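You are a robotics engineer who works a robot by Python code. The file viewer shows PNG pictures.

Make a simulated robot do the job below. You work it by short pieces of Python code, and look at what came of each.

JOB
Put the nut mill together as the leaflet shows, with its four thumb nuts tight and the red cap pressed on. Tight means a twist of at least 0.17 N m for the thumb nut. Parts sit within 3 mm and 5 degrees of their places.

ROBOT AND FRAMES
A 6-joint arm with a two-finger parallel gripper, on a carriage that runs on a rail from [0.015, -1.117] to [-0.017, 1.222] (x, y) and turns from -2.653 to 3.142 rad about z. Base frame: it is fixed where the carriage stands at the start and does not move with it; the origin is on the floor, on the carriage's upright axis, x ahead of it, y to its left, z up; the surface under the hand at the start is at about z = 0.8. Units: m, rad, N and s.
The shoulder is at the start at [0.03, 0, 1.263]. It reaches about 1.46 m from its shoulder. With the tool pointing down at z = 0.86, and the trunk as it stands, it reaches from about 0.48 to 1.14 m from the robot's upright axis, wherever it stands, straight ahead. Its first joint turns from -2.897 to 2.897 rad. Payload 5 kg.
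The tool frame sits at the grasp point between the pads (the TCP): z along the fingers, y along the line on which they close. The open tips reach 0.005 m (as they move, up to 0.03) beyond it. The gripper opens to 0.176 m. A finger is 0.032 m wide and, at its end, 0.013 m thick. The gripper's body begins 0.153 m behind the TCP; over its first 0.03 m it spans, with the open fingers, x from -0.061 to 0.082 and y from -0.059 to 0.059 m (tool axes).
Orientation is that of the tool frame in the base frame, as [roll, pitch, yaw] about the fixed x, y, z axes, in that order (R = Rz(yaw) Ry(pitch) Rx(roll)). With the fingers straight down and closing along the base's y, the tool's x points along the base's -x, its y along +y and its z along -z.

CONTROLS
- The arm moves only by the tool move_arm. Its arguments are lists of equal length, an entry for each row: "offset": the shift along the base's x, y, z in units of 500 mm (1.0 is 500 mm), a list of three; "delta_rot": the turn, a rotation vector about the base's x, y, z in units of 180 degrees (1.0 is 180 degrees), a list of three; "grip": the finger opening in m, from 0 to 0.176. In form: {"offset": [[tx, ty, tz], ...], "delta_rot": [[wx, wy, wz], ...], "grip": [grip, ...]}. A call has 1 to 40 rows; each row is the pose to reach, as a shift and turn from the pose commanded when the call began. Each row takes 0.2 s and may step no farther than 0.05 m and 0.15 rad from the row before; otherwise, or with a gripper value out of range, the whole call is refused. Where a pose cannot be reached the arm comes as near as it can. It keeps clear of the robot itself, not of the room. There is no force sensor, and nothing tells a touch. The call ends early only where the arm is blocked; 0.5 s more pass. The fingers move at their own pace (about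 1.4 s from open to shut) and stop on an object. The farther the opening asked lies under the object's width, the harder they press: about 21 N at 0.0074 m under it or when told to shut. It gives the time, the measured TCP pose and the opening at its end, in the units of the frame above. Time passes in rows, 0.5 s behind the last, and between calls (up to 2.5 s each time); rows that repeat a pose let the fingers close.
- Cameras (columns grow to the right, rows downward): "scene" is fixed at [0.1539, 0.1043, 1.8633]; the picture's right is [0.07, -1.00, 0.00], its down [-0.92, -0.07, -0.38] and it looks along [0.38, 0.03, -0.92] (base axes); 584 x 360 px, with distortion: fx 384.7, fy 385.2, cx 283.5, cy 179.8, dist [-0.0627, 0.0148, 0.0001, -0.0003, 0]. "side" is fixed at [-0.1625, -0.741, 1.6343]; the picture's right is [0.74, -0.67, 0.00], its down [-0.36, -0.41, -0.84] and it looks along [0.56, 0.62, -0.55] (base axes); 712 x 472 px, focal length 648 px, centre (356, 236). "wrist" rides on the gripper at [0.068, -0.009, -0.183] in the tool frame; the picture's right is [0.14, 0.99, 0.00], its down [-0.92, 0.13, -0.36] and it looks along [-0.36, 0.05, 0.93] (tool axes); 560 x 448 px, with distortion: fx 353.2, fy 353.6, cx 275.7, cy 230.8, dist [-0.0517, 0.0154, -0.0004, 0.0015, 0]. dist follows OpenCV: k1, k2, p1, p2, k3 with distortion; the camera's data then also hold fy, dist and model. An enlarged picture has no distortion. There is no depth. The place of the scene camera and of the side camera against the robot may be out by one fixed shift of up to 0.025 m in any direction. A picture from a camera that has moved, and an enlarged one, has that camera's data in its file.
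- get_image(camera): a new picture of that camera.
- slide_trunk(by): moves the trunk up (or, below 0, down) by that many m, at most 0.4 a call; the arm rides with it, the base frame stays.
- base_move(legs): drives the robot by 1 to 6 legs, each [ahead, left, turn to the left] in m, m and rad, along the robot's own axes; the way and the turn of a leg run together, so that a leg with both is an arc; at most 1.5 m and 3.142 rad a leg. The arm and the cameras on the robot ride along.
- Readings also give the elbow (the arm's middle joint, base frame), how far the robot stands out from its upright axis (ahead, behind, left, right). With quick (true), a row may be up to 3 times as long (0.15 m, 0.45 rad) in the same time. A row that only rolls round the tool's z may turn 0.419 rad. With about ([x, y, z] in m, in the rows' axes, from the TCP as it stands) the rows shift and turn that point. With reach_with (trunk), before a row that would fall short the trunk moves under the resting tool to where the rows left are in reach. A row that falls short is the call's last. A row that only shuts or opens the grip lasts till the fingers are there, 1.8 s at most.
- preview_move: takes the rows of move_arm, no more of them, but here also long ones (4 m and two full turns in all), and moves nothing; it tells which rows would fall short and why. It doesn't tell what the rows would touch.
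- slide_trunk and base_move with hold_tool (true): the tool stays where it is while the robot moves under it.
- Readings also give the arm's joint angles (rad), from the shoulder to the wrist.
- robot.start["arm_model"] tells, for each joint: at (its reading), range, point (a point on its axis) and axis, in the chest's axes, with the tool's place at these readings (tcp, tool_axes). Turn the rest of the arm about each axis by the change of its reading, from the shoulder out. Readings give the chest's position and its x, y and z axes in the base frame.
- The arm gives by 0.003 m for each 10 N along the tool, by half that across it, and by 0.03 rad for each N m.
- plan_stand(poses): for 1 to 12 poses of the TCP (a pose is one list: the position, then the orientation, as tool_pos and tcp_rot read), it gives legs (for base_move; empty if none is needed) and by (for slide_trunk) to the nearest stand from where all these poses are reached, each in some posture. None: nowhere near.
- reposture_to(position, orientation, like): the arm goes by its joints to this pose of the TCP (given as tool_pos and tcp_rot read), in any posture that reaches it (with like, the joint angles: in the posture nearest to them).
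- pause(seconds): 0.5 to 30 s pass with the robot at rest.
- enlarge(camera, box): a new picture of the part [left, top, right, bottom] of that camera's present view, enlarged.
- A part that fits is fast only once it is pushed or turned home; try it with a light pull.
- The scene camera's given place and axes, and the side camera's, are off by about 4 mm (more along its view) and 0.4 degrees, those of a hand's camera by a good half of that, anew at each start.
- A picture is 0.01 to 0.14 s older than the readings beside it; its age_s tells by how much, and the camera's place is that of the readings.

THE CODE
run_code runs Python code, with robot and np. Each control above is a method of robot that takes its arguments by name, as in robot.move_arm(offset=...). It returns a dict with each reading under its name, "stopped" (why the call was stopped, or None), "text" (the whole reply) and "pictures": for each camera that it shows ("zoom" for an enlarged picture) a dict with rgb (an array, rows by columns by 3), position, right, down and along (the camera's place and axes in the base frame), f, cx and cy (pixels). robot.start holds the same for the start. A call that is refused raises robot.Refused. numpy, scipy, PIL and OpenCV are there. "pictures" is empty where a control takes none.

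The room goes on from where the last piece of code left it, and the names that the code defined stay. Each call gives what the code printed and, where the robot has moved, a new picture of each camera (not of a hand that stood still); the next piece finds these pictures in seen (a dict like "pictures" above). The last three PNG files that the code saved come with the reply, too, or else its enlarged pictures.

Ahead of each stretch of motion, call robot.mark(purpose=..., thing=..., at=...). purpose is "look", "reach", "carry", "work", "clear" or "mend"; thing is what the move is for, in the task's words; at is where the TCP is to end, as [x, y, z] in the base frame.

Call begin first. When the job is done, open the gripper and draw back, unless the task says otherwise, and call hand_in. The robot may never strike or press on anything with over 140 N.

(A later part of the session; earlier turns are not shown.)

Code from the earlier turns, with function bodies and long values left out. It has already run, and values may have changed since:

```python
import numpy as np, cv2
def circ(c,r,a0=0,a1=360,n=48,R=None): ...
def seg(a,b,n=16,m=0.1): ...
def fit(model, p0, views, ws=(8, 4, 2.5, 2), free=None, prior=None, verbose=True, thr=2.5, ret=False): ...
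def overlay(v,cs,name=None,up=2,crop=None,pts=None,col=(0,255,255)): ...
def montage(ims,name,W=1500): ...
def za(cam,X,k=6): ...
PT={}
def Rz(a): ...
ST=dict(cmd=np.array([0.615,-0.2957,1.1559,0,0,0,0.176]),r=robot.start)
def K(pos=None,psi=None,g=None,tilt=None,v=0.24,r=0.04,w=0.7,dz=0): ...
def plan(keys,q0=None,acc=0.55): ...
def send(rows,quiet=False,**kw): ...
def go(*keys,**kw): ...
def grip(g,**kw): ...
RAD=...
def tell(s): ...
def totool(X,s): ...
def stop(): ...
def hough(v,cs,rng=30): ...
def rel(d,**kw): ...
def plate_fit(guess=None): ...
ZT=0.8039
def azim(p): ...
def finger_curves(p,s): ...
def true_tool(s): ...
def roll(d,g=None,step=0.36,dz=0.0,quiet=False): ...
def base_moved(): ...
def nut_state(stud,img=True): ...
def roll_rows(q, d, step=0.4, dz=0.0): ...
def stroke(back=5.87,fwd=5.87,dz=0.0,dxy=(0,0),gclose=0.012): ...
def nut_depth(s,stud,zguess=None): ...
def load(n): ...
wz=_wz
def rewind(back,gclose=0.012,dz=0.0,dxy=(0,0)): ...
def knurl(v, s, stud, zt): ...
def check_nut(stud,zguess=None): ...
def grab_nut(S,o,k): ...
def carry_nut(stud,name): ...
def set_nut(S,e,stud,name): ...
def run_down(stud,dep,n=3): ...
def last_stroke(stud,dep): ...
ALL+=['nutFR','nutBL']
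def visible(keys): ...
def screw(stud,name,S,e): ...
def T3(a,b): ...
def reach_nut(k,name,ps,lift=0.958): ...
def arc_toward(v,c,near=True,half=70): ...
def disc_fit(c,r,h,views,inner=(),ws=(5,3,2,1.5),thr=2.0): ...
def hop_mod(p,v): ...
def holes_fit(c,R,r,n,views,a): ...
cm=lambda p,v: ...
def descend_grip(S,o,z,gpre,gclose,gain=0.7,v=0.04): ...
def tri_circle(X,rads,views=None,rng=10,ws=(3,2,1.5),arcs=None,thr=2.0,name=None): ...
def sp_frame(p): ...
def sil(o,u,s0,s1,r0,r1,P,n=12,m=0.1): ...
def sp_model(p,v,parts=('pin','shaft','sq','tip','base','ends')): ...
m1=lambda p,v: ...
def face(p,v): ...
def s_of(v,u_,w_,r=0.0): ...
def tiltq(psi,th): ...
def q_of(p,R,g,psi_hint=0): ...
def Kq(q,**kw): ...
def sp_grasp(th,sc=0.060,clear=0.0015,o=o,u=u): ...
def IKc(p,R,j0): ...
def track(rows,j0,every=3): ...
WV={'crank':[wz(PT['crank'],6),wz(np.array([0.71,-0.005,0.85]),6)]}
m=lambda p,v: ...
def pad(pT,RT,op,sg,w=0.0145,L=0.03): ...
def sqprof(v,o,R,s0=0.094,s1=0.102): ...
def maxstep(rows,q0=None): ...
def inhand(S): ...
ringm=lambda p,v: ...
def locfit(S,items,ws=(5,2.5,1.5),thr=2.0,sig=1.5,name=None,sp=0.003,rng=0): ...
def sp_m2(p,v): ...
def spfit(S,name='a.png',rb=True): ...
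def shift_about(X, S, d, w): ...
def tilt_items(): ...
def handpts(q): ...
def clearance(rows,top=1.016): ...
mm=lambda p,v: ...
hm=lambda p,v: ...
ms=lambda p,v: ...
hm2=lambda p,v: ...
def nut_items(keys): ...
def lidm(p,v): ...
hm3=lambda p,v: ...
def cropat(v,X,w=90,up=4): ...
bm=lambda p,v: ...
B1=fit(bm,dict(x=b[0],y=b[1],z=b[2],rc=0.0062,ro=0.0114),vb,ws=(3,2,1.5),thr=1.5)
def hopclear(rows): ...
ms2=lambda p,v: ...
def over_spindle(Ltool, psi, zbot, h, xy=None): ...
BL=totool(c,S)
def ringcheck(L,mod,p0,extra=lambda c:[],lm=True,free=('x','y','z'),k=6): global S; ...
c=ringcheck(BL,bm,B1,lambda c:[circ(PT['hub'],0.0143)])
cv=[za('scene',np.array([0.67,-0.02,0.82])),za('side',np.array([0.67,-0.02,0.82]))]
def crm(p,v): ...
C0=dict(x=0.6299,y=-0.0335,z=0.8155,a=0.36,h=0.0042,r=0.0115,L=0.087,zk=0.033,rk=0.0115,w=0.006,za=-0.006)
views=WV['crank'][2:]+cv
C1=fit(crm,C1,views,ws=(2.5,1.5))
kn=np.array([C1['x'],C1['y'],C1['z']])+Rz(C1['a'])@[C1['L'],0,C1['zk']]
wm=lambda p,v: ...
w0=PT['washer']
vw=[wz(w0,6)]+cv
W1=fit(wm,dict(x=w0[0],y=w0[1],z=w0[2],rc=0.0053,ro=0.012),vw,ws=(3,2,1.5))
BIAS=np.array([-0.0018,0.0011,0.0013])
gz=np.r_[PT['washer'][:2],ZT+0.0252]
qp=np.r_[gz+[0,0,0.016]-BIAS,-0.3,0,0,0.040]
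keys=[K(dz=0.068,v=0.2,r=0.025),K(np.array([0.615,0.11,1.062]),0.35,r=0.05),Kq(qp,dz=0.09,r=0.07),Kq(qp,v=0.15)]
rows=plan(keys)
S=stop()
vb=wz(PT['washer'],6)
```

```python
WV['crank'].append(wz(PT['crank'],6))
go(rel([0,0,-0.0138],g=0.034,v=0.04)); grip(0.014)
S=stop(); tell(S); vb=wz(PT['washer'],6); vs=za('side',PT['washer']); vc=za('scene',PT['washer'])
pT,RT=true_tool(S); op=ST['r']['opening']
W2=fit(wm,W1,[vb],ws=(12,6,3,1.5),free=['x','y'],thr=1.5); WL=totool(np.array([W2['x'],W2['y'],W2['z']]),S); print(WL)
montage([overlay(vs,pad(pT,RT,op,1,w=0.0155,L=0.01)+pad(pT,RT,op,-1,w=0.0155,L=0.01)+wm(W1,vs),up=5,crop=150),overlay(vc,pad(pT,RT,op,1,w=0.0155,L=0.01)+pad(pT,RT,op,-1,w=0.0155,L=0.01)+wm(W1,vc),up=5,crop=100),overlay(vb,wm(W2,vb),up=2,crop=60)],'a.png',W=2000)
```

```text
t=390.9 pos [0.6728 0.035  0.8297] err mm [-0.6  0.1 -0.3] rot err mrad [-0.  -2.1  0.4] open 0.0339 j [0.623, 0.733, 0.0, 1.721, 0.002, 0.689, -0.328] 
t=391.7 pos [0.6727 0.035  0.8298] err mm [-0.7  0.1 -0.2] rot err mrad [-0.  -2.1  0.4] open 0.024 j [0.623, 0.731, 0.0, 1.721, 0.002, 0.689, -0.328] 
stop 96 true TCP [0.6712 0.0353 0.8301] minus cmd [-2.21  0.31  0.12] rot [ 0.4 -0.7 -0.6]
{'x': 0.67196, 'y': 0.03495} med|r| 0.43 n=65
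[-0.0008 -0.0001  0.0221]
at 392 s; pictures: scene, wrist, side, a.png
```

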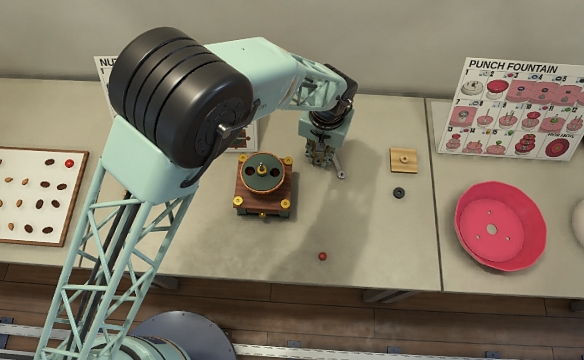

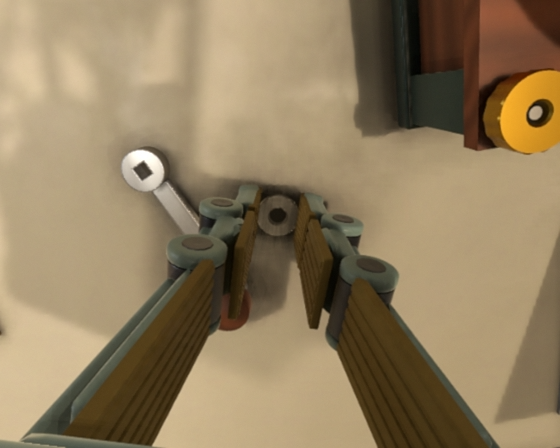

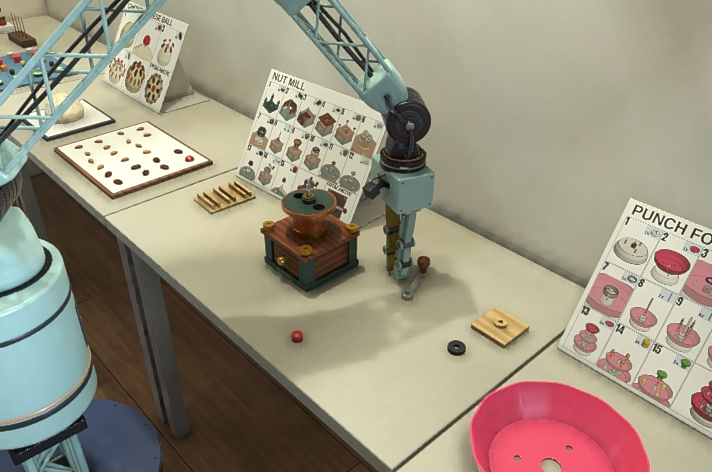

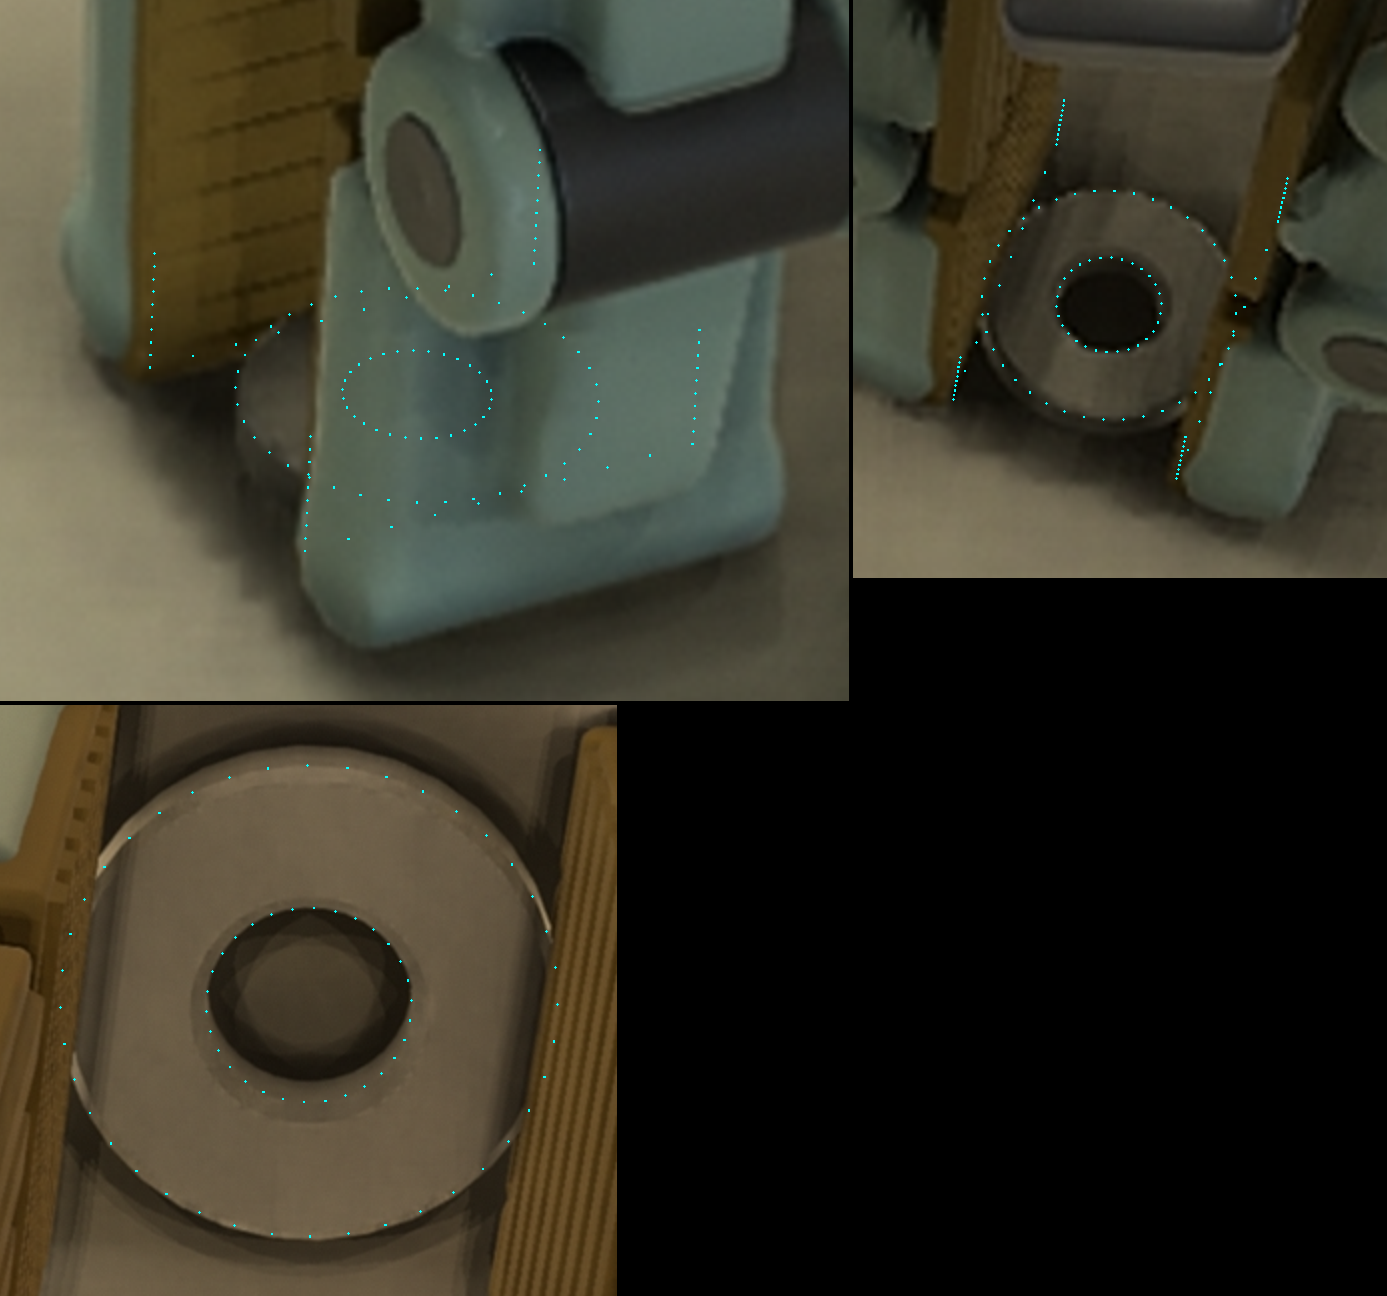

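```python
q1=ST['cmd'].copy(); q1[6]=0.030; q2=q1.copy(); q2[2]-=0.0017; q3=q2.copy(); q3[6]=0.016
send(np.array([q1,q2,q3]))
S=stop(); tell(S); vb=wz(PT['washer'],6); vs=za('side',PT['washer']); vc=za('scene',PT['washer'])
pT,RT=true_tool(S); op=ST['r']['opening']
W2=fit(wm,W1,[vb],ws=(12,6,3,1.5),free=['x','y'],thr=1.5); WL=totool(np.array([W2['x'],W2['y'],W2['z']]),S); print(WL)
montage([overlay(vs,pad(pT,RT,op,1,w=0.0155,L=0.01)+pad(pT,RT,op,-1,w=0.0155,L=0.01)+wm(W1,vs),up=5,crop=150),overlay(vb,wm(W2,vb),up=2,crop=60)],'a.png',W=2000)
```

```text
t=394.0 pos [0.6718 0.0357 0.8289] err mm [-1.6  0.8  0.6] rot err mrad [-0.  -2.1  0.4] open 0.024 j [0.623, 0.733, 0.0, 1.723, 0.0, 0.686, -0.326] 
stop 97 true TCP [0.6708 0.0362 0.8289] minus cmd [-2.67  1.25  0.6 ] rot [ 0.3 -1.2 -0.6]
{'x': 0.67135, 'y': 0.0359} med|r| 0.45 n=64
[-0.0006 -0.0001  0.0209]
at 394 s; pictures: scene, wrist, side, a.png
```

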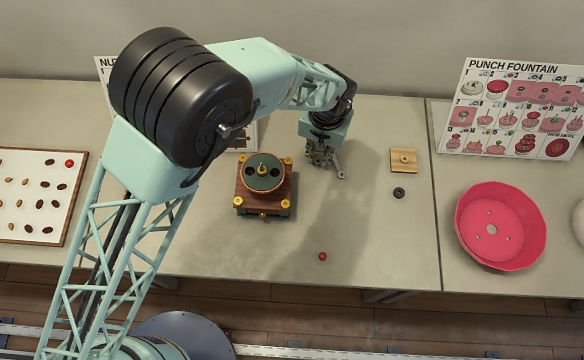

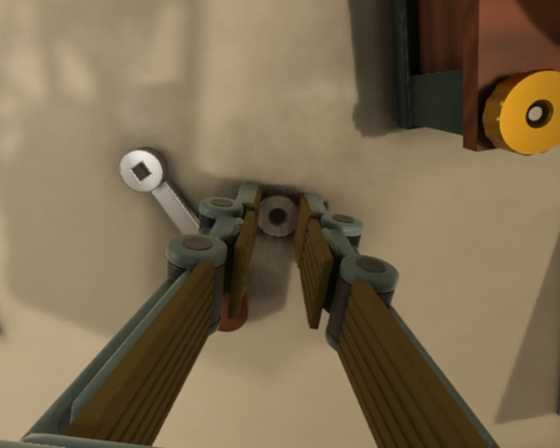

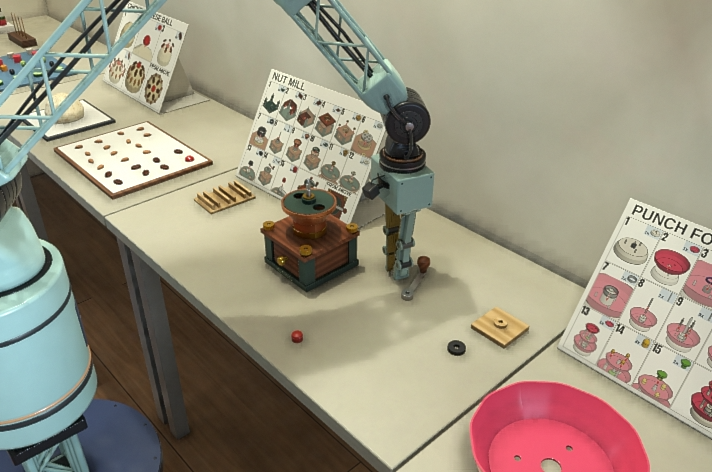

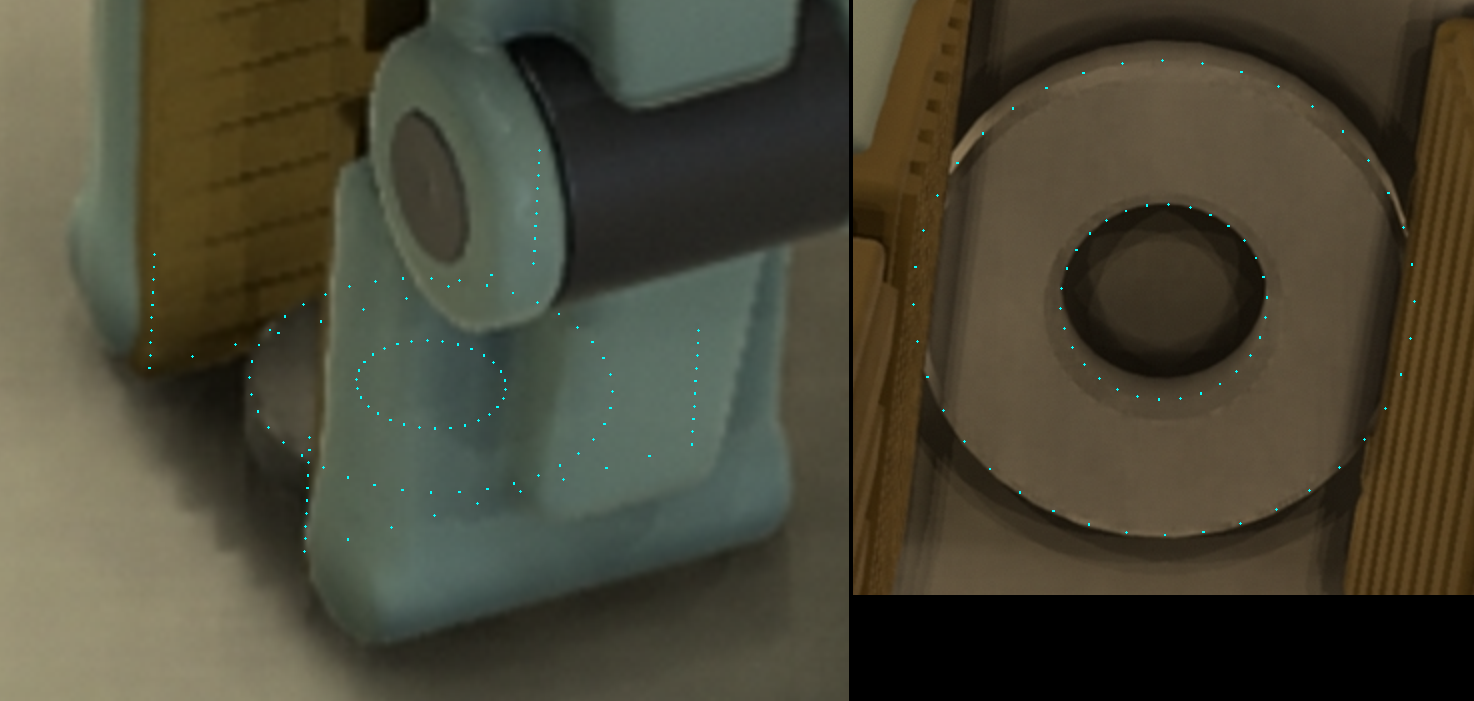

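```python
ALL.remove('washer'); ALL.append('crank')
tq=over_spindle(WL,ST['cmd'][3],1.007,0.0041); zt=tq[2]+0.023
keys=[K(dz=0.012,v=0.04,r=0.005),K(dz=0.04,v=0.15,r=0.02),K(np.array([0.648,0.066,zt]),r=0.07),K(np.r_[tq[:2],zt],r=0.008,v=0.2),K(tq,v=0.04)]
rows=plan(keys); print(len(rows),maxstep(rows),hopclear(rows),[clearance([q])['spindle'] for q in rows])
robot.mark(purpose='carry',thing='washer',at=[float(tq[0]),float(tq[1]),float(tq[2]-0.031)])
send(rows)
def ringcheck(L,mod,p0,extra=lambda c:[],free=('x','y','z'),k=6,cams=('side',),skip=('crank',)):
    global S
    S=stop(); keys=[k_ for k_ in visible(ALL) if k_ not in skip]; print(keys); locfit(S,nut_items(keys),rng=25,sp=0.0012)
    pT,RT=true_tool(S); c=pT+RT@L; p=dict(p0,x=c[0],y=c[1],z=c[2]); vb=wz(c,k); vf=[za(cam,c) for cam in cams]
    p=fit(mod,p,[vb]+(vf if 'z' in free else []),ws=(4,2.5,1.5),free=list(free),thr=1.5); c=np.array([p['x'],p['y'],p['z']]); print('in hand',totool(c,S),'minus tip',1000*(c-PT['tip']),'z',c[2])
    tipc=[circ(PT['tip'],0.002,n=12)]
    montage([overlay(v,mod(p,v)+extra(c)+tipc,up=4,crop=140) for v in vf]+[overlay(vb,mod(p,vb)+tipc,up=2,crop=100)],'a.png',W=2000)
    return c
c=ringcheck(WL,wm,W1,cams=('side','scene'),free=('x','y'))
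```

```text
14 (np.float64(0.046793819906243525), 5.4271489777924126e-17) 46 [105, 105, 105, 109, 113, 132, 124, 101, 64, 29, 17, 11, 8, 8]
t=397.3 pos [0.5572 0.1864 1.0327] err mm [-0.2  0.8  2. ] rot err mrad [ 1.9 -2.7  0.4] open 0.024 j [0.536, 0.314, 0.0, 1.995, 0.002, 0.833, -0.241] 
['nutFR', 'nutFL']
[-0.1 -0.   0.  -0.  -0.  -0.3 -0.2 -0.1  0.  -0. ]
locfit med px 0.23 [30, 30]
stop 98 true TCP [0.5553 0.1864 1.0319] minus cmd [-2.03  0.76  1.18] rot [ 1.9 -1.2 -1.1]
{'x': 0.55594, 'y': 0.18615} med|r| 0.57 n=68
in hand [-0.0006 -0.0001  0.0209] minus tip [-0.1553 -0.2459 -2.2158] z 1.0109841653913714
at 397 s; pictures: scene, wrist, side, a.png
```

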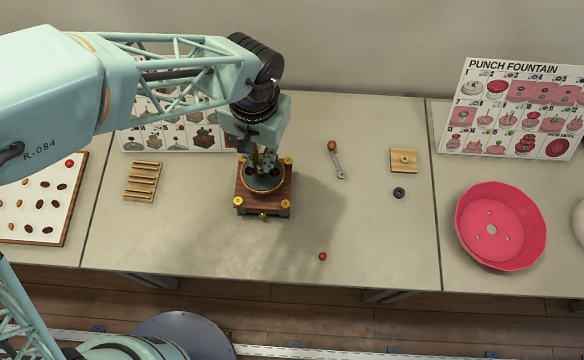

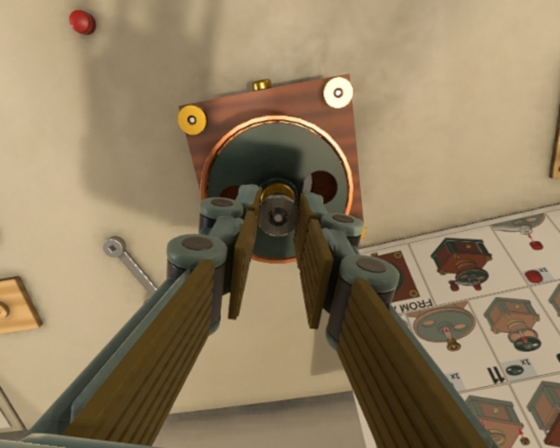

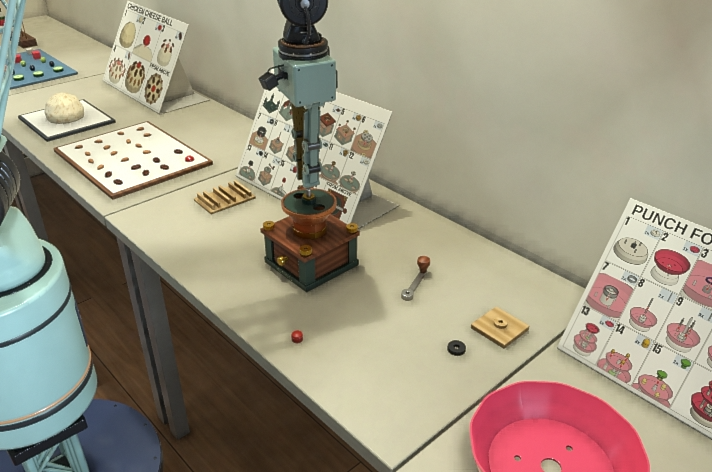

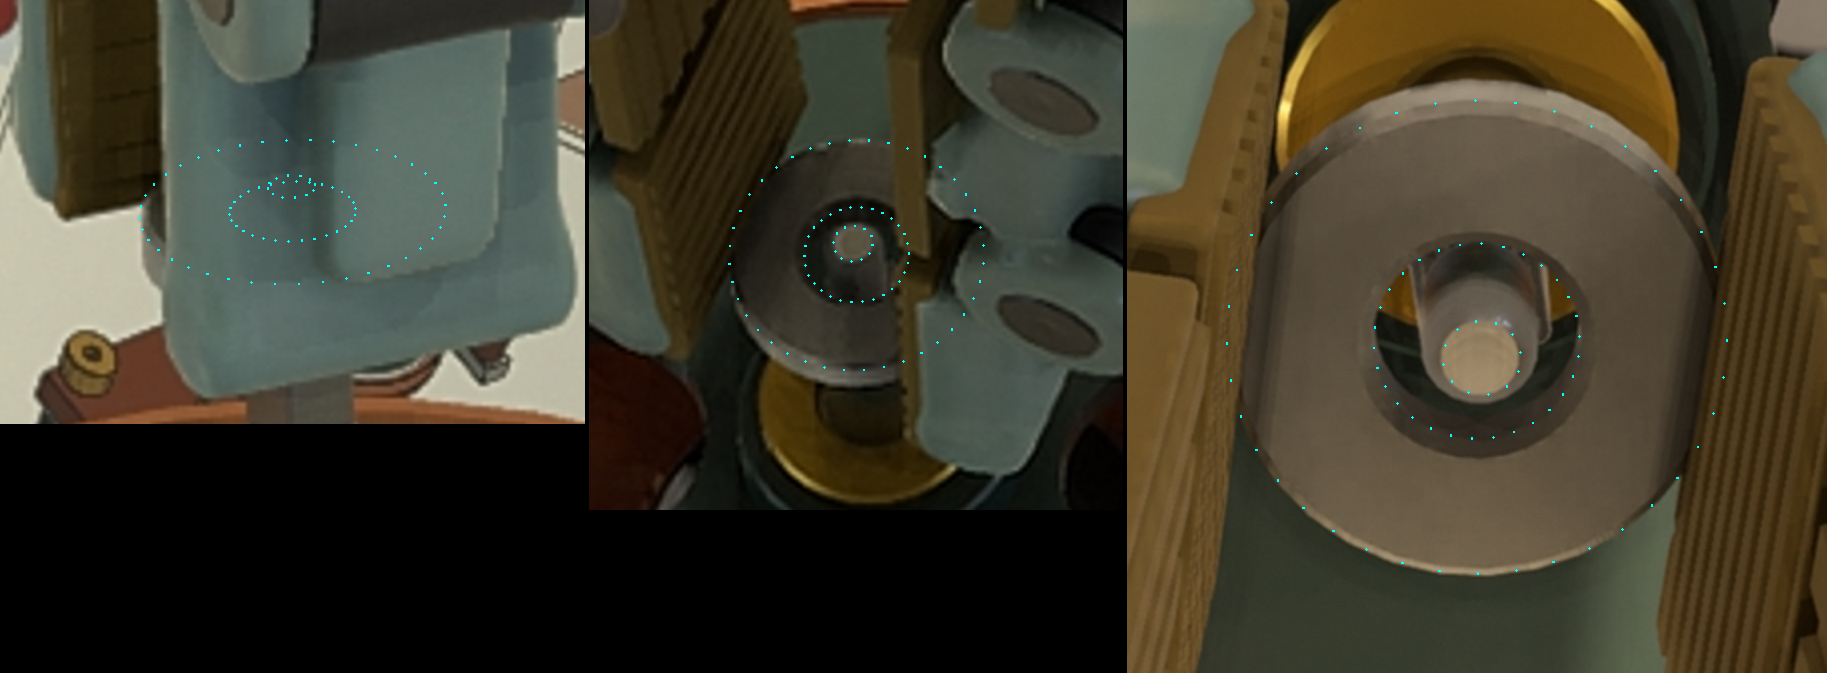

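```python
go(rel([0.0001,0.0,-0.0308],v=0.03))
c=ringcheck(WL,wm,W1,cams=('side','scene'),free=('x','y'))
```

```text
t=398.8 pos [0.5575 0.1864 1.0008] err mm [0.  0.8 0.9] rot err mrad [ 1.9 -2.7  0.4] open 0.024 j [0.538, 0.346, 0.0, 2.026, 0.003, 0.771, -0.243] 
['nutFR', 'nutFL']
[-0.2 -0.1  0.1  0.  -0.6 -0.3 -0.5 -0.1  0.2  0. ]
locfit med px 0.33 [30, 30]
stop 99 true TCP [0.5553 0.1865 1.0011] minus cmd [-2.11  0.91  1.16] rot [ 2.9 -0.7 -1.3]
{'x': 0.55593, 'y': 0.18633} med|r| 0.62 n=62
in hand [-0.0006 -0.0001  0.0209] minus tip [ -0.1678  -0.0679 -33.0356] z 0.9801643894984086
at 399 s; pictures: scene, wrist, side, a.png
```

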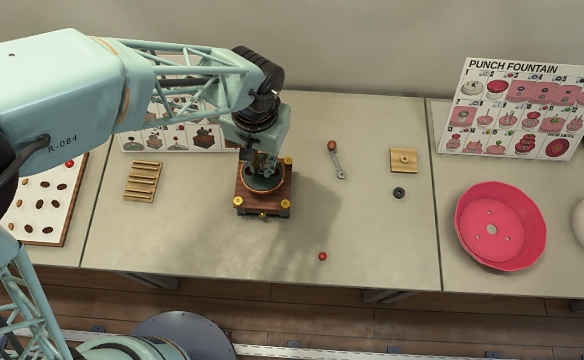

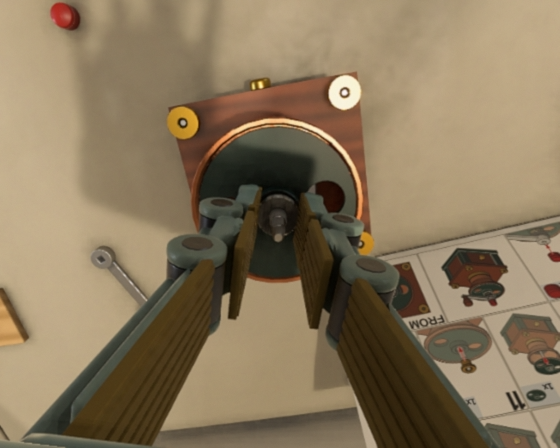

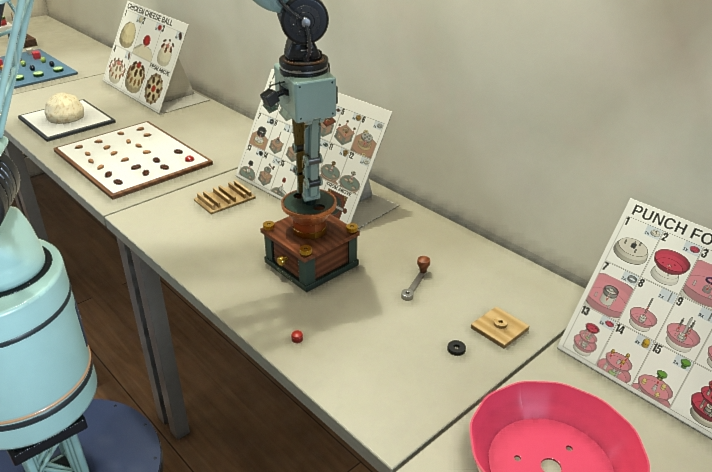

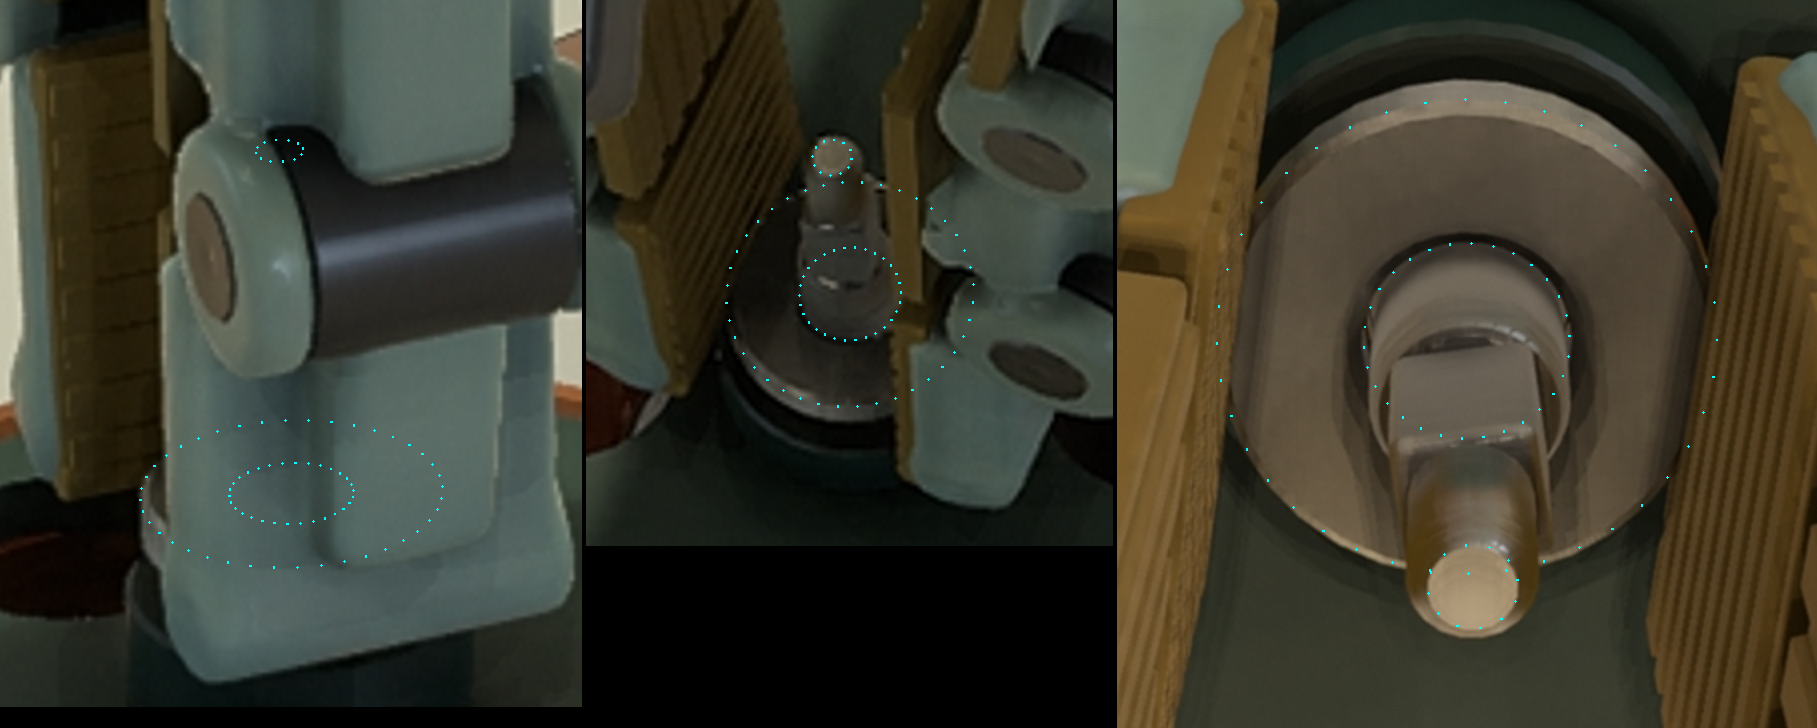

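```python
robot.mark(purpose='clear',thing='washer',at=[float(x) for x in ST['cmd'][:3]])
grip(0.038)
s0=PT['spacer']; vsp=[za('scene',s0),za('side',s0)]
SPC=fit(wm,dict(x=s0[0],y=s0[1],z=s0[2],rc=0.006,ro=0.0158),vsp,ws=(3,2,1.5),thr=1.5)
ims=[overlay(v,wm(SPC,v)+[circ([SPC['x'],SPC['y'],ZT],0.0165,140,320)],up=4,crop=40) for v in vsp]
gz=np.r_[SPC['x'],SPC['y'],ZT+0.0262]; qp=np.r_[gz+[0,0,0.017]-BIAS,0.39,0,0,0.048]
keys=[K(dz=0.062,v=0.2,r=0.025),K(np.array([0.565,0.085,1.060]),-0.1,r=0.05),Kq(qp,dz=0.07,r=0.07),Kq(qp,v=0.15)]
rows=plan(keys); print(len(rows),maxstep(rows),[clearance([q])['spindle'] for q in rows],hopclear(rows[2:]))
assert min(clearance([q])['spindle'] for q in rows[2:])>15 and maxstep(rows)[1]<0.149
robot.mark(purpose='reach',thing='spacer',at=[float(x) for x in gz])
send(rows); S=stop(); tell(S); print(visible(ALL))
sc=np.array([SPC['x'],SPC['y'],SPC['z']]); vb=wz(sc,5)
o_=hough(vb,wm(SPC,vb),30); X=vb.onz(*(vb.proj(sc)+o_),sc[2])
SP_2=fit(wm,dict(SPC,x=X[0],y=X[1]),[vb],ws=(4,2.5,1.5),thr=1.2,free=['x','y','rc','ro'])
oL=totool(np.array([SP_2['x'],SP_2['y'],SP_2['z']]),S); print(oL)
c=np.array([0.556,0.186,0.98]); vs=za('side',c); vc=za('scene',c)
W3=fit(wm,dict(W1,x=0.556,y=0.1864,z=0.9796),[vs,vc],ws=(3,1.5),free=['x','y','z'])
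montage(ims+[overlay(vb,wm(SP_2,vb),up=1,crop=30)]+[overlay(v,wm(W3,v)+[circ(PT['tip'],0.002,n=12)],up=4,crop=100) for v in (vs,vc)],'a.png',W=1500)
```

```text
t=399.3 pos [0.5579 0.1866 1.0006] err mm [0.4 1.  0.7] rot err mrad [ 1.9 -2.7  0.4] open 0.0375 j [0.536, 0.346, 0.0, 2.026, 0.003, 0.77, -0.241] 
{'x': 0.58575, 'y': -0.20513, 'z': 0.81289, 'rc': 0.00583, 'ro': 0.01641} med|r| 0.26 n=125
14 (np.float64(0.04591620568619061), 0.08871653534262061) [19, 19, 23, 44, 79, 112, 151, 192, 231, 270, 302, 319, 321, 321] 68
t=402.6 pos [ 0.5864 -0.2034  0.8471] err mm [-1.1  2.8  1.3] rot err mrad [ 0.2 -2.1  0.6] open 0.0477 j [0.897, 0.838, 0.0, 1.426, 0.002, 0.876, -1.29] 
stop 100 true TCP [ 0.5847 -0.2028  0.8469] minus cmd [-2.88  3.44  1.14] rot [ 0.3 -2.4  0.1]
[]
{'x': 0.58579, 'y': -0.20543, 'rc': 0.00617, 'ro': 0.01636} med|r| 0.10 n=63
[ 0.0001 -0.0028  0.0341]
{'x': 0.5569, 'y': 0.18712, 'z': 0.97957} med|r| 0.43 n=72
at 403 s; pictures: scene, wrist, side, a.png
```

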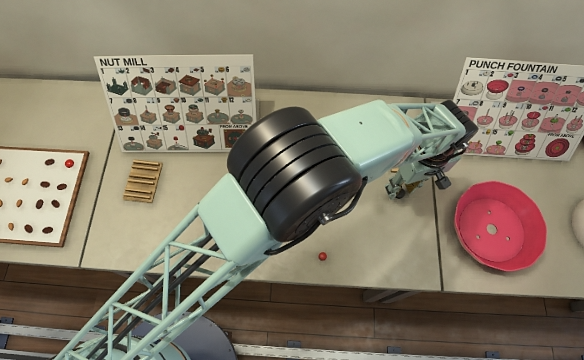

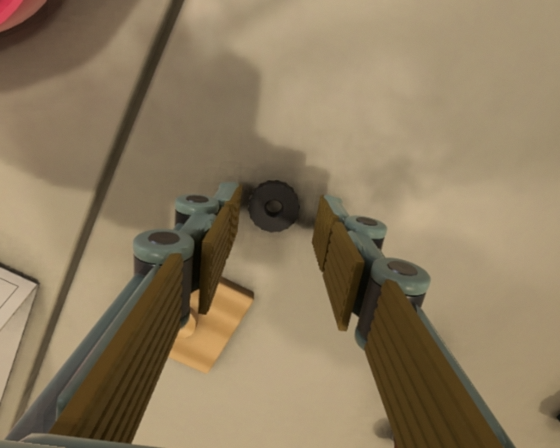

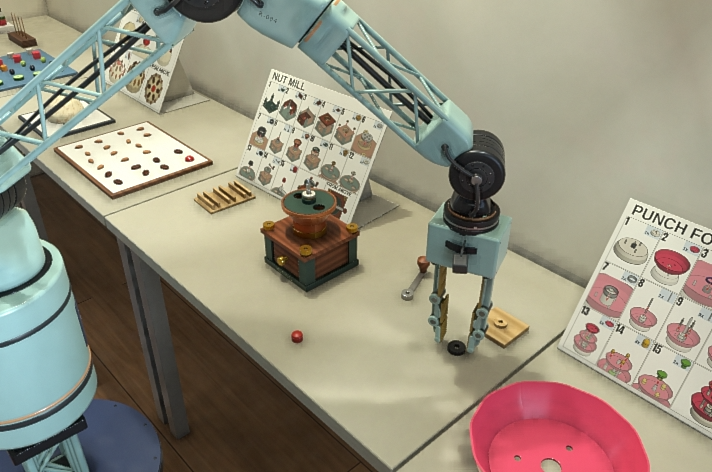

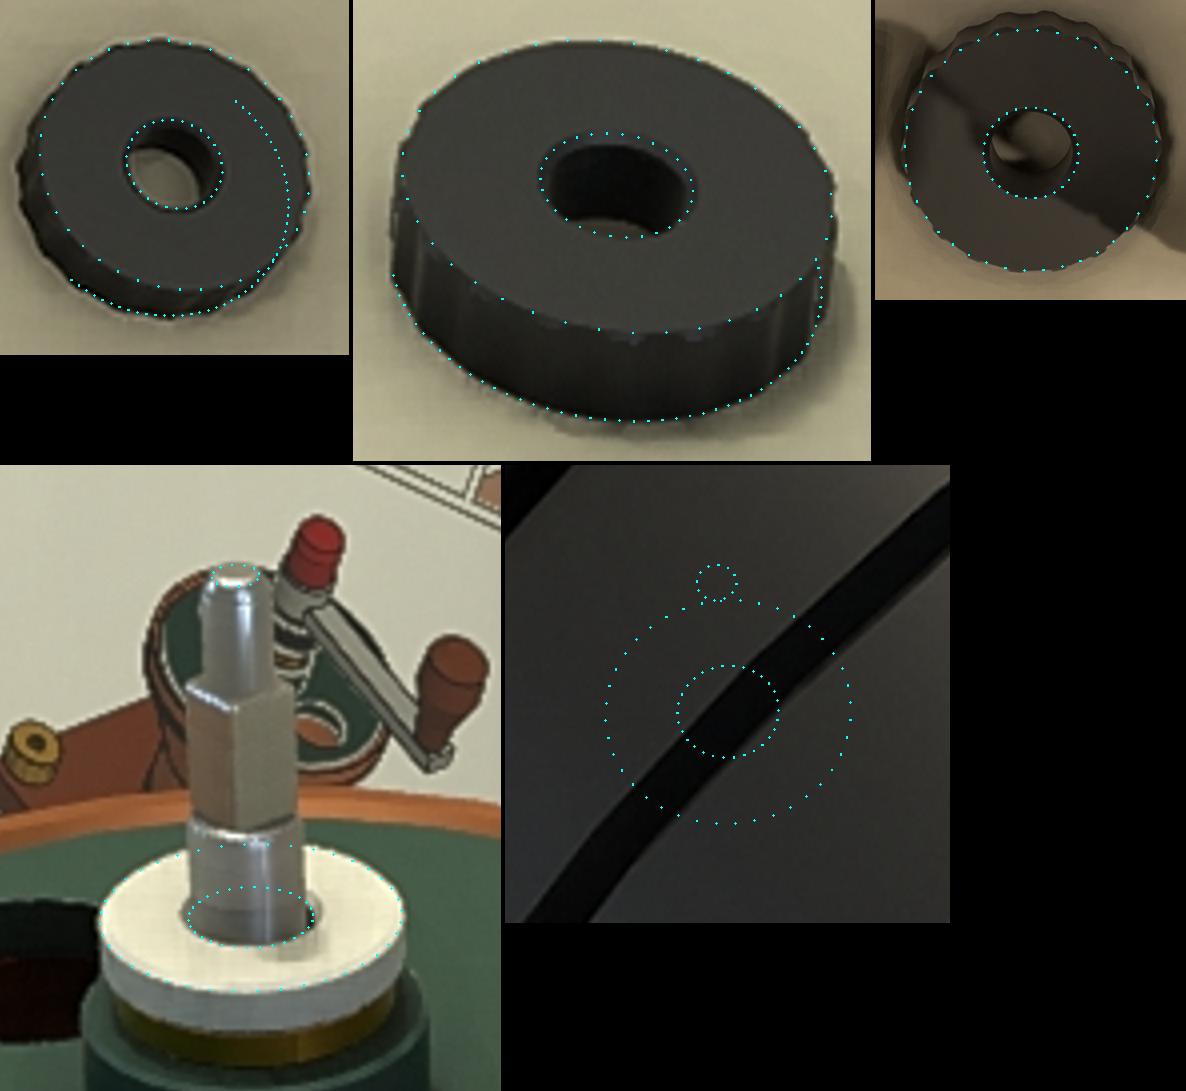

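```python
ALL.remove('spacer')
descend_grip(S,oL,ZT+0.0262,0.043,0.022)
S=stop(); tell(S); vb=wz(sc,5); pT,RT=true_tool(S)
X=pT+RT@[0,0,pT[2]-sc[2]]; p=dict(SP_2,x=X[0],y=X[1]); o_=hough(vb,wm(p,vb),25); X=vb.onz(*(vb.proj(X)+o_),sc[2])
SP_3=fit(wm,dict(SP_2,x=X[0],y=X[1]),[vb],ws=(4,2.5,1.5),thr=1.2,free=['x','y'])
SL=totool(np.array([SP_3['x'],SP_3['y'],SP_3['z']]),S); print(SL)
vs=za('side',sc); op=ST['r']['opening']
montage([overlay(vb,wm(SP_3,vb),up=2,crop=60),overlay(vs,pad(pT,RT,op,1,w=0.0155,L=0.01)+pad(pT,RT,op,-1,w=0.0155,L=0.01)+wm(SP_3,vs),up=4,crop=100)],'a.png')
```

```text
t=403.7 pos [ 0.5874 -0.2068  0.8303] err mm [-0.9  1.3  1.3] rot err mrad [ 0.2 -2.1  0.6] open 0.0422 j [0.897, 0.859, 0.0, 1.421, 0.0, 0.86, -1.29] 
t=404.4 pos [ 0.5874 -0.2068  0.8304] err mm [-0.9  1.3  1.4] rot err mrad [ 0.2 -2.1  0.6] open 0.034 j [0.897, 0.859, 0.0, 1.421, 0.0, 0.86, -1.29] 
stop 101 true TCP [ 0.5866 -0.2069  0.8302] minus cmd [-1.71  1.19  1.28] rot [ 0.2 -1.7 -0.7]
{'x': 0.58702, 'y': -0.20683} med|r| 0.25 n=64
[-0.0004 -0.0001  0.0174]
at 404 s; pictures: scene, wrist, side, a.png
```

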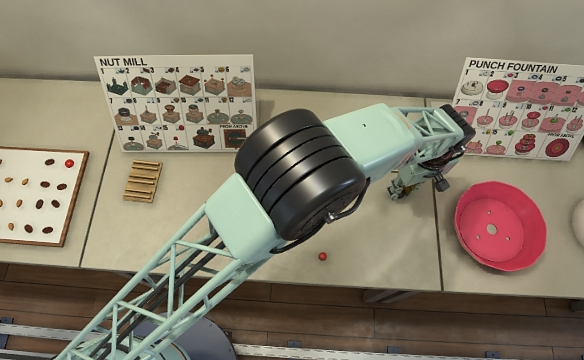

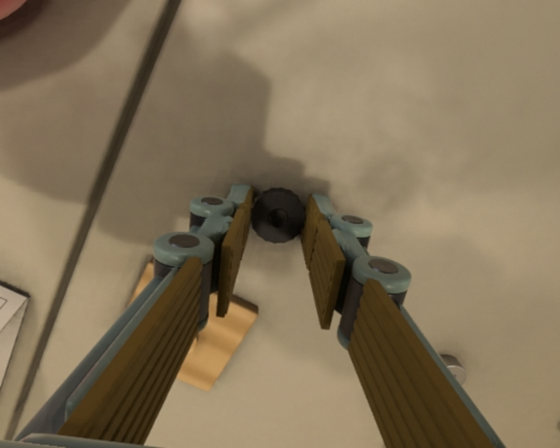

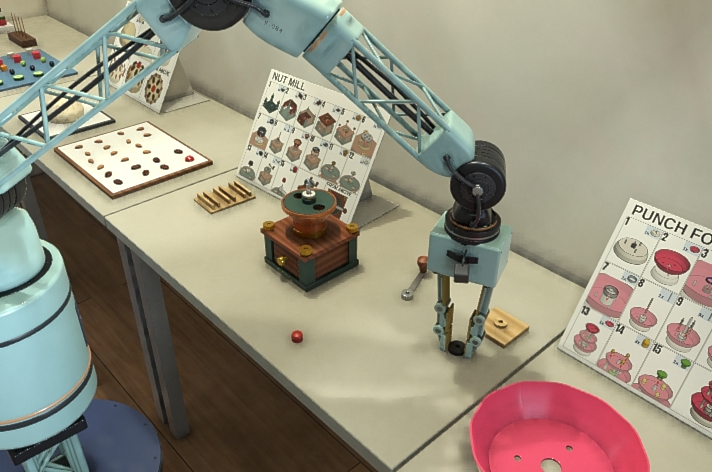

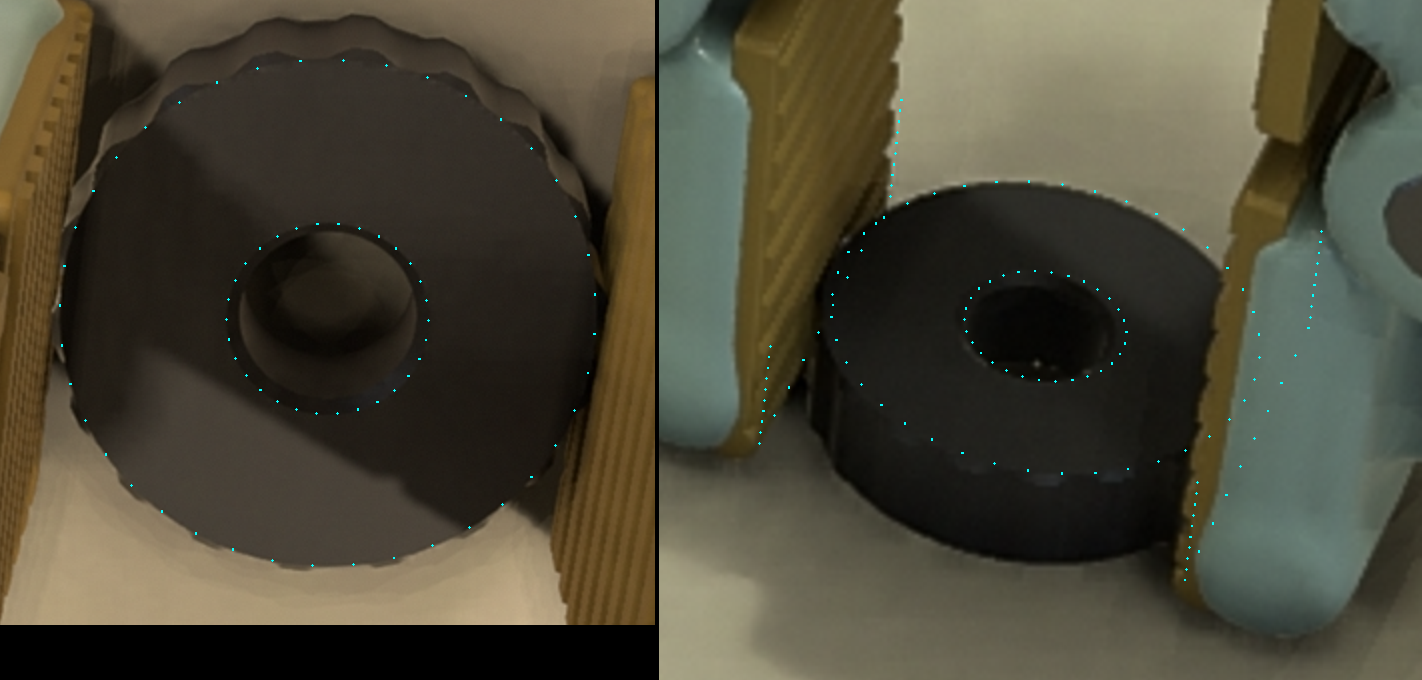

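```python
BIAS=np.array([-0.002,0.0009,0.0012])
tq=over_spindle(SL,ST['cmd'][3],1.007,0.009); zt=tq[2]+0.023
keys=[K(dz=0.03,v=0.1,r=0.02),K(np.array([0.566,0.05,zt]),r=0.08),K(np.r_[tq[:2],zt],r=0.008,v=0.2),K(tq,v=0.04)]
rows=plan(keys); print(len(rows),maxstep(rows),hopclear(rows),[clearance([q])['spindle'] for q in rows])
assert hopclear(rows)>25
robot.mark(purpose='carry',thing='spacer',at=[float(tq[0]),float(tq[1]),float(tq[2]-0.026)])
send(rows)
c=ringcheck(SL,wm,SP_3,cams=('side','scene'),free=('x','y'),k=5)
```

```text
16 (np.float64(0.0456304222598296), 0.0) 47 [323, 318, 305, 282, 251, 225, 198, 161, 125, 90, 56, 24, 17, 13, 10, 10]
t=408.1 pos [0.557  0.1881 1.0332] err mm [-0.7  2.7  1. ] rot err mrad [ 0.2 -2.1  0.6] open 0.034 j [0.534, 0.309, 0.0, 1.998, 0.0, 0.833, -0.927] 
['nutFR', 'nutBR', 'nutFL']
[ 0.  -0.2  0.  -0.1 -0.   0.3  0.3 -0.2 -0.2 -0.1 -0.1 -0.2]
locfit med px 0.27 [30, 30, 30]
stop 102 true TCP [0.5546 0.1883 1.034 ] minus cmd [-3.1   2.92  1.88] rot [-0.2 -1.6 -1.6]
{'x': 0.55501, 'y': 0.18842} med|r| 0.30 n=63
in hand [-0.0004 -0.0001  0.0174] minus tip [-1.0853  2.0213  3.4837] z 1.016683654416075
at 408 s; pictures: scene, wrist, side, a.png
```

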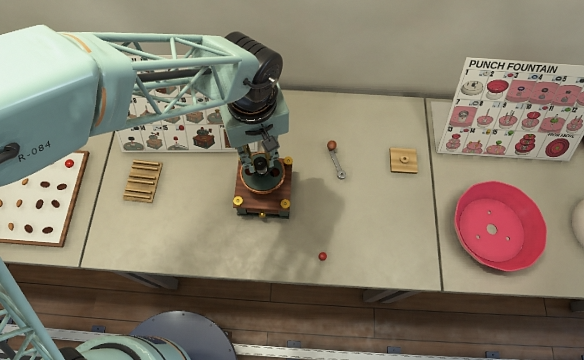

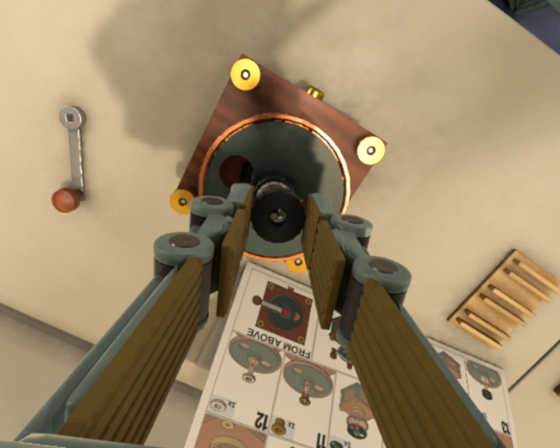

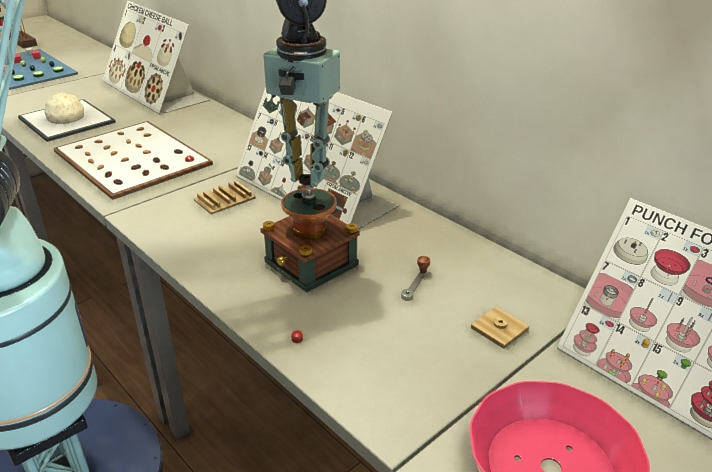

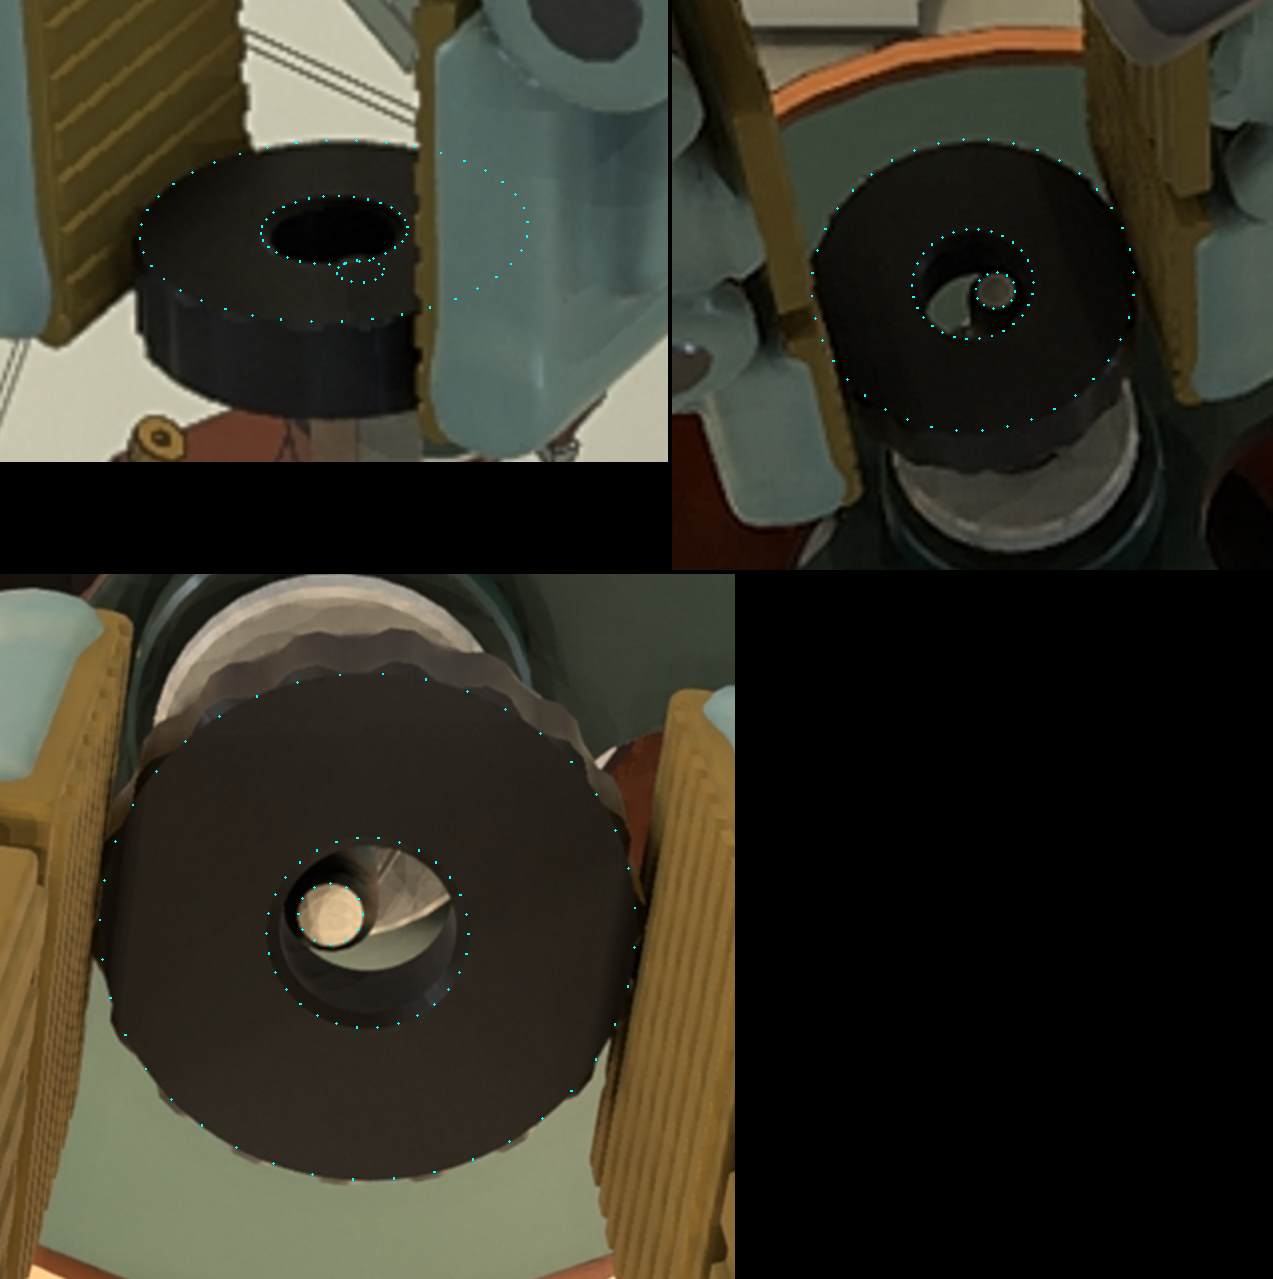

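```python
go(rel([0.0008,-0.0014,-0.0035],v=0.012))
c=ringcheck(SL,wm,SP_3,cams=('scene',),free=('x','y'),k=5)
```

```text
t=408.9 pos [0.5574 0.1859 1.0295] err mm [-1.1  1.9  0.8] rot err mrad [ 1.3 -1.6  0.6] open 0.034 j [0.536, 0.316, 0.0, 1.998, 0.0, 0.826, -0.929] 
['nutFR', 'nutBR', 'nutFL']
[-0.  -0.1  0.1 -0.2 -0.1  0.3  0.1  0.   0.2  0.   0.  -0.2]
locfit med px 0.27 [30, 30, 30]
stop 103 true TCP [0.556  0.1862 1.0288] minus cmd [-2.43  2.2   0.14] rot [-0.2 -0.9 -1.7]
{'x': 0.55649, 'y': 0.18632} med|r| 0.28 n=62
in hand [-0.0004 -0.0001  0.0174] minus tip [ 0.3882 -0.0773 -1.7566] z 1.0114434046755179
at 409 s; pictures: scene, wrist, side, a.png
```

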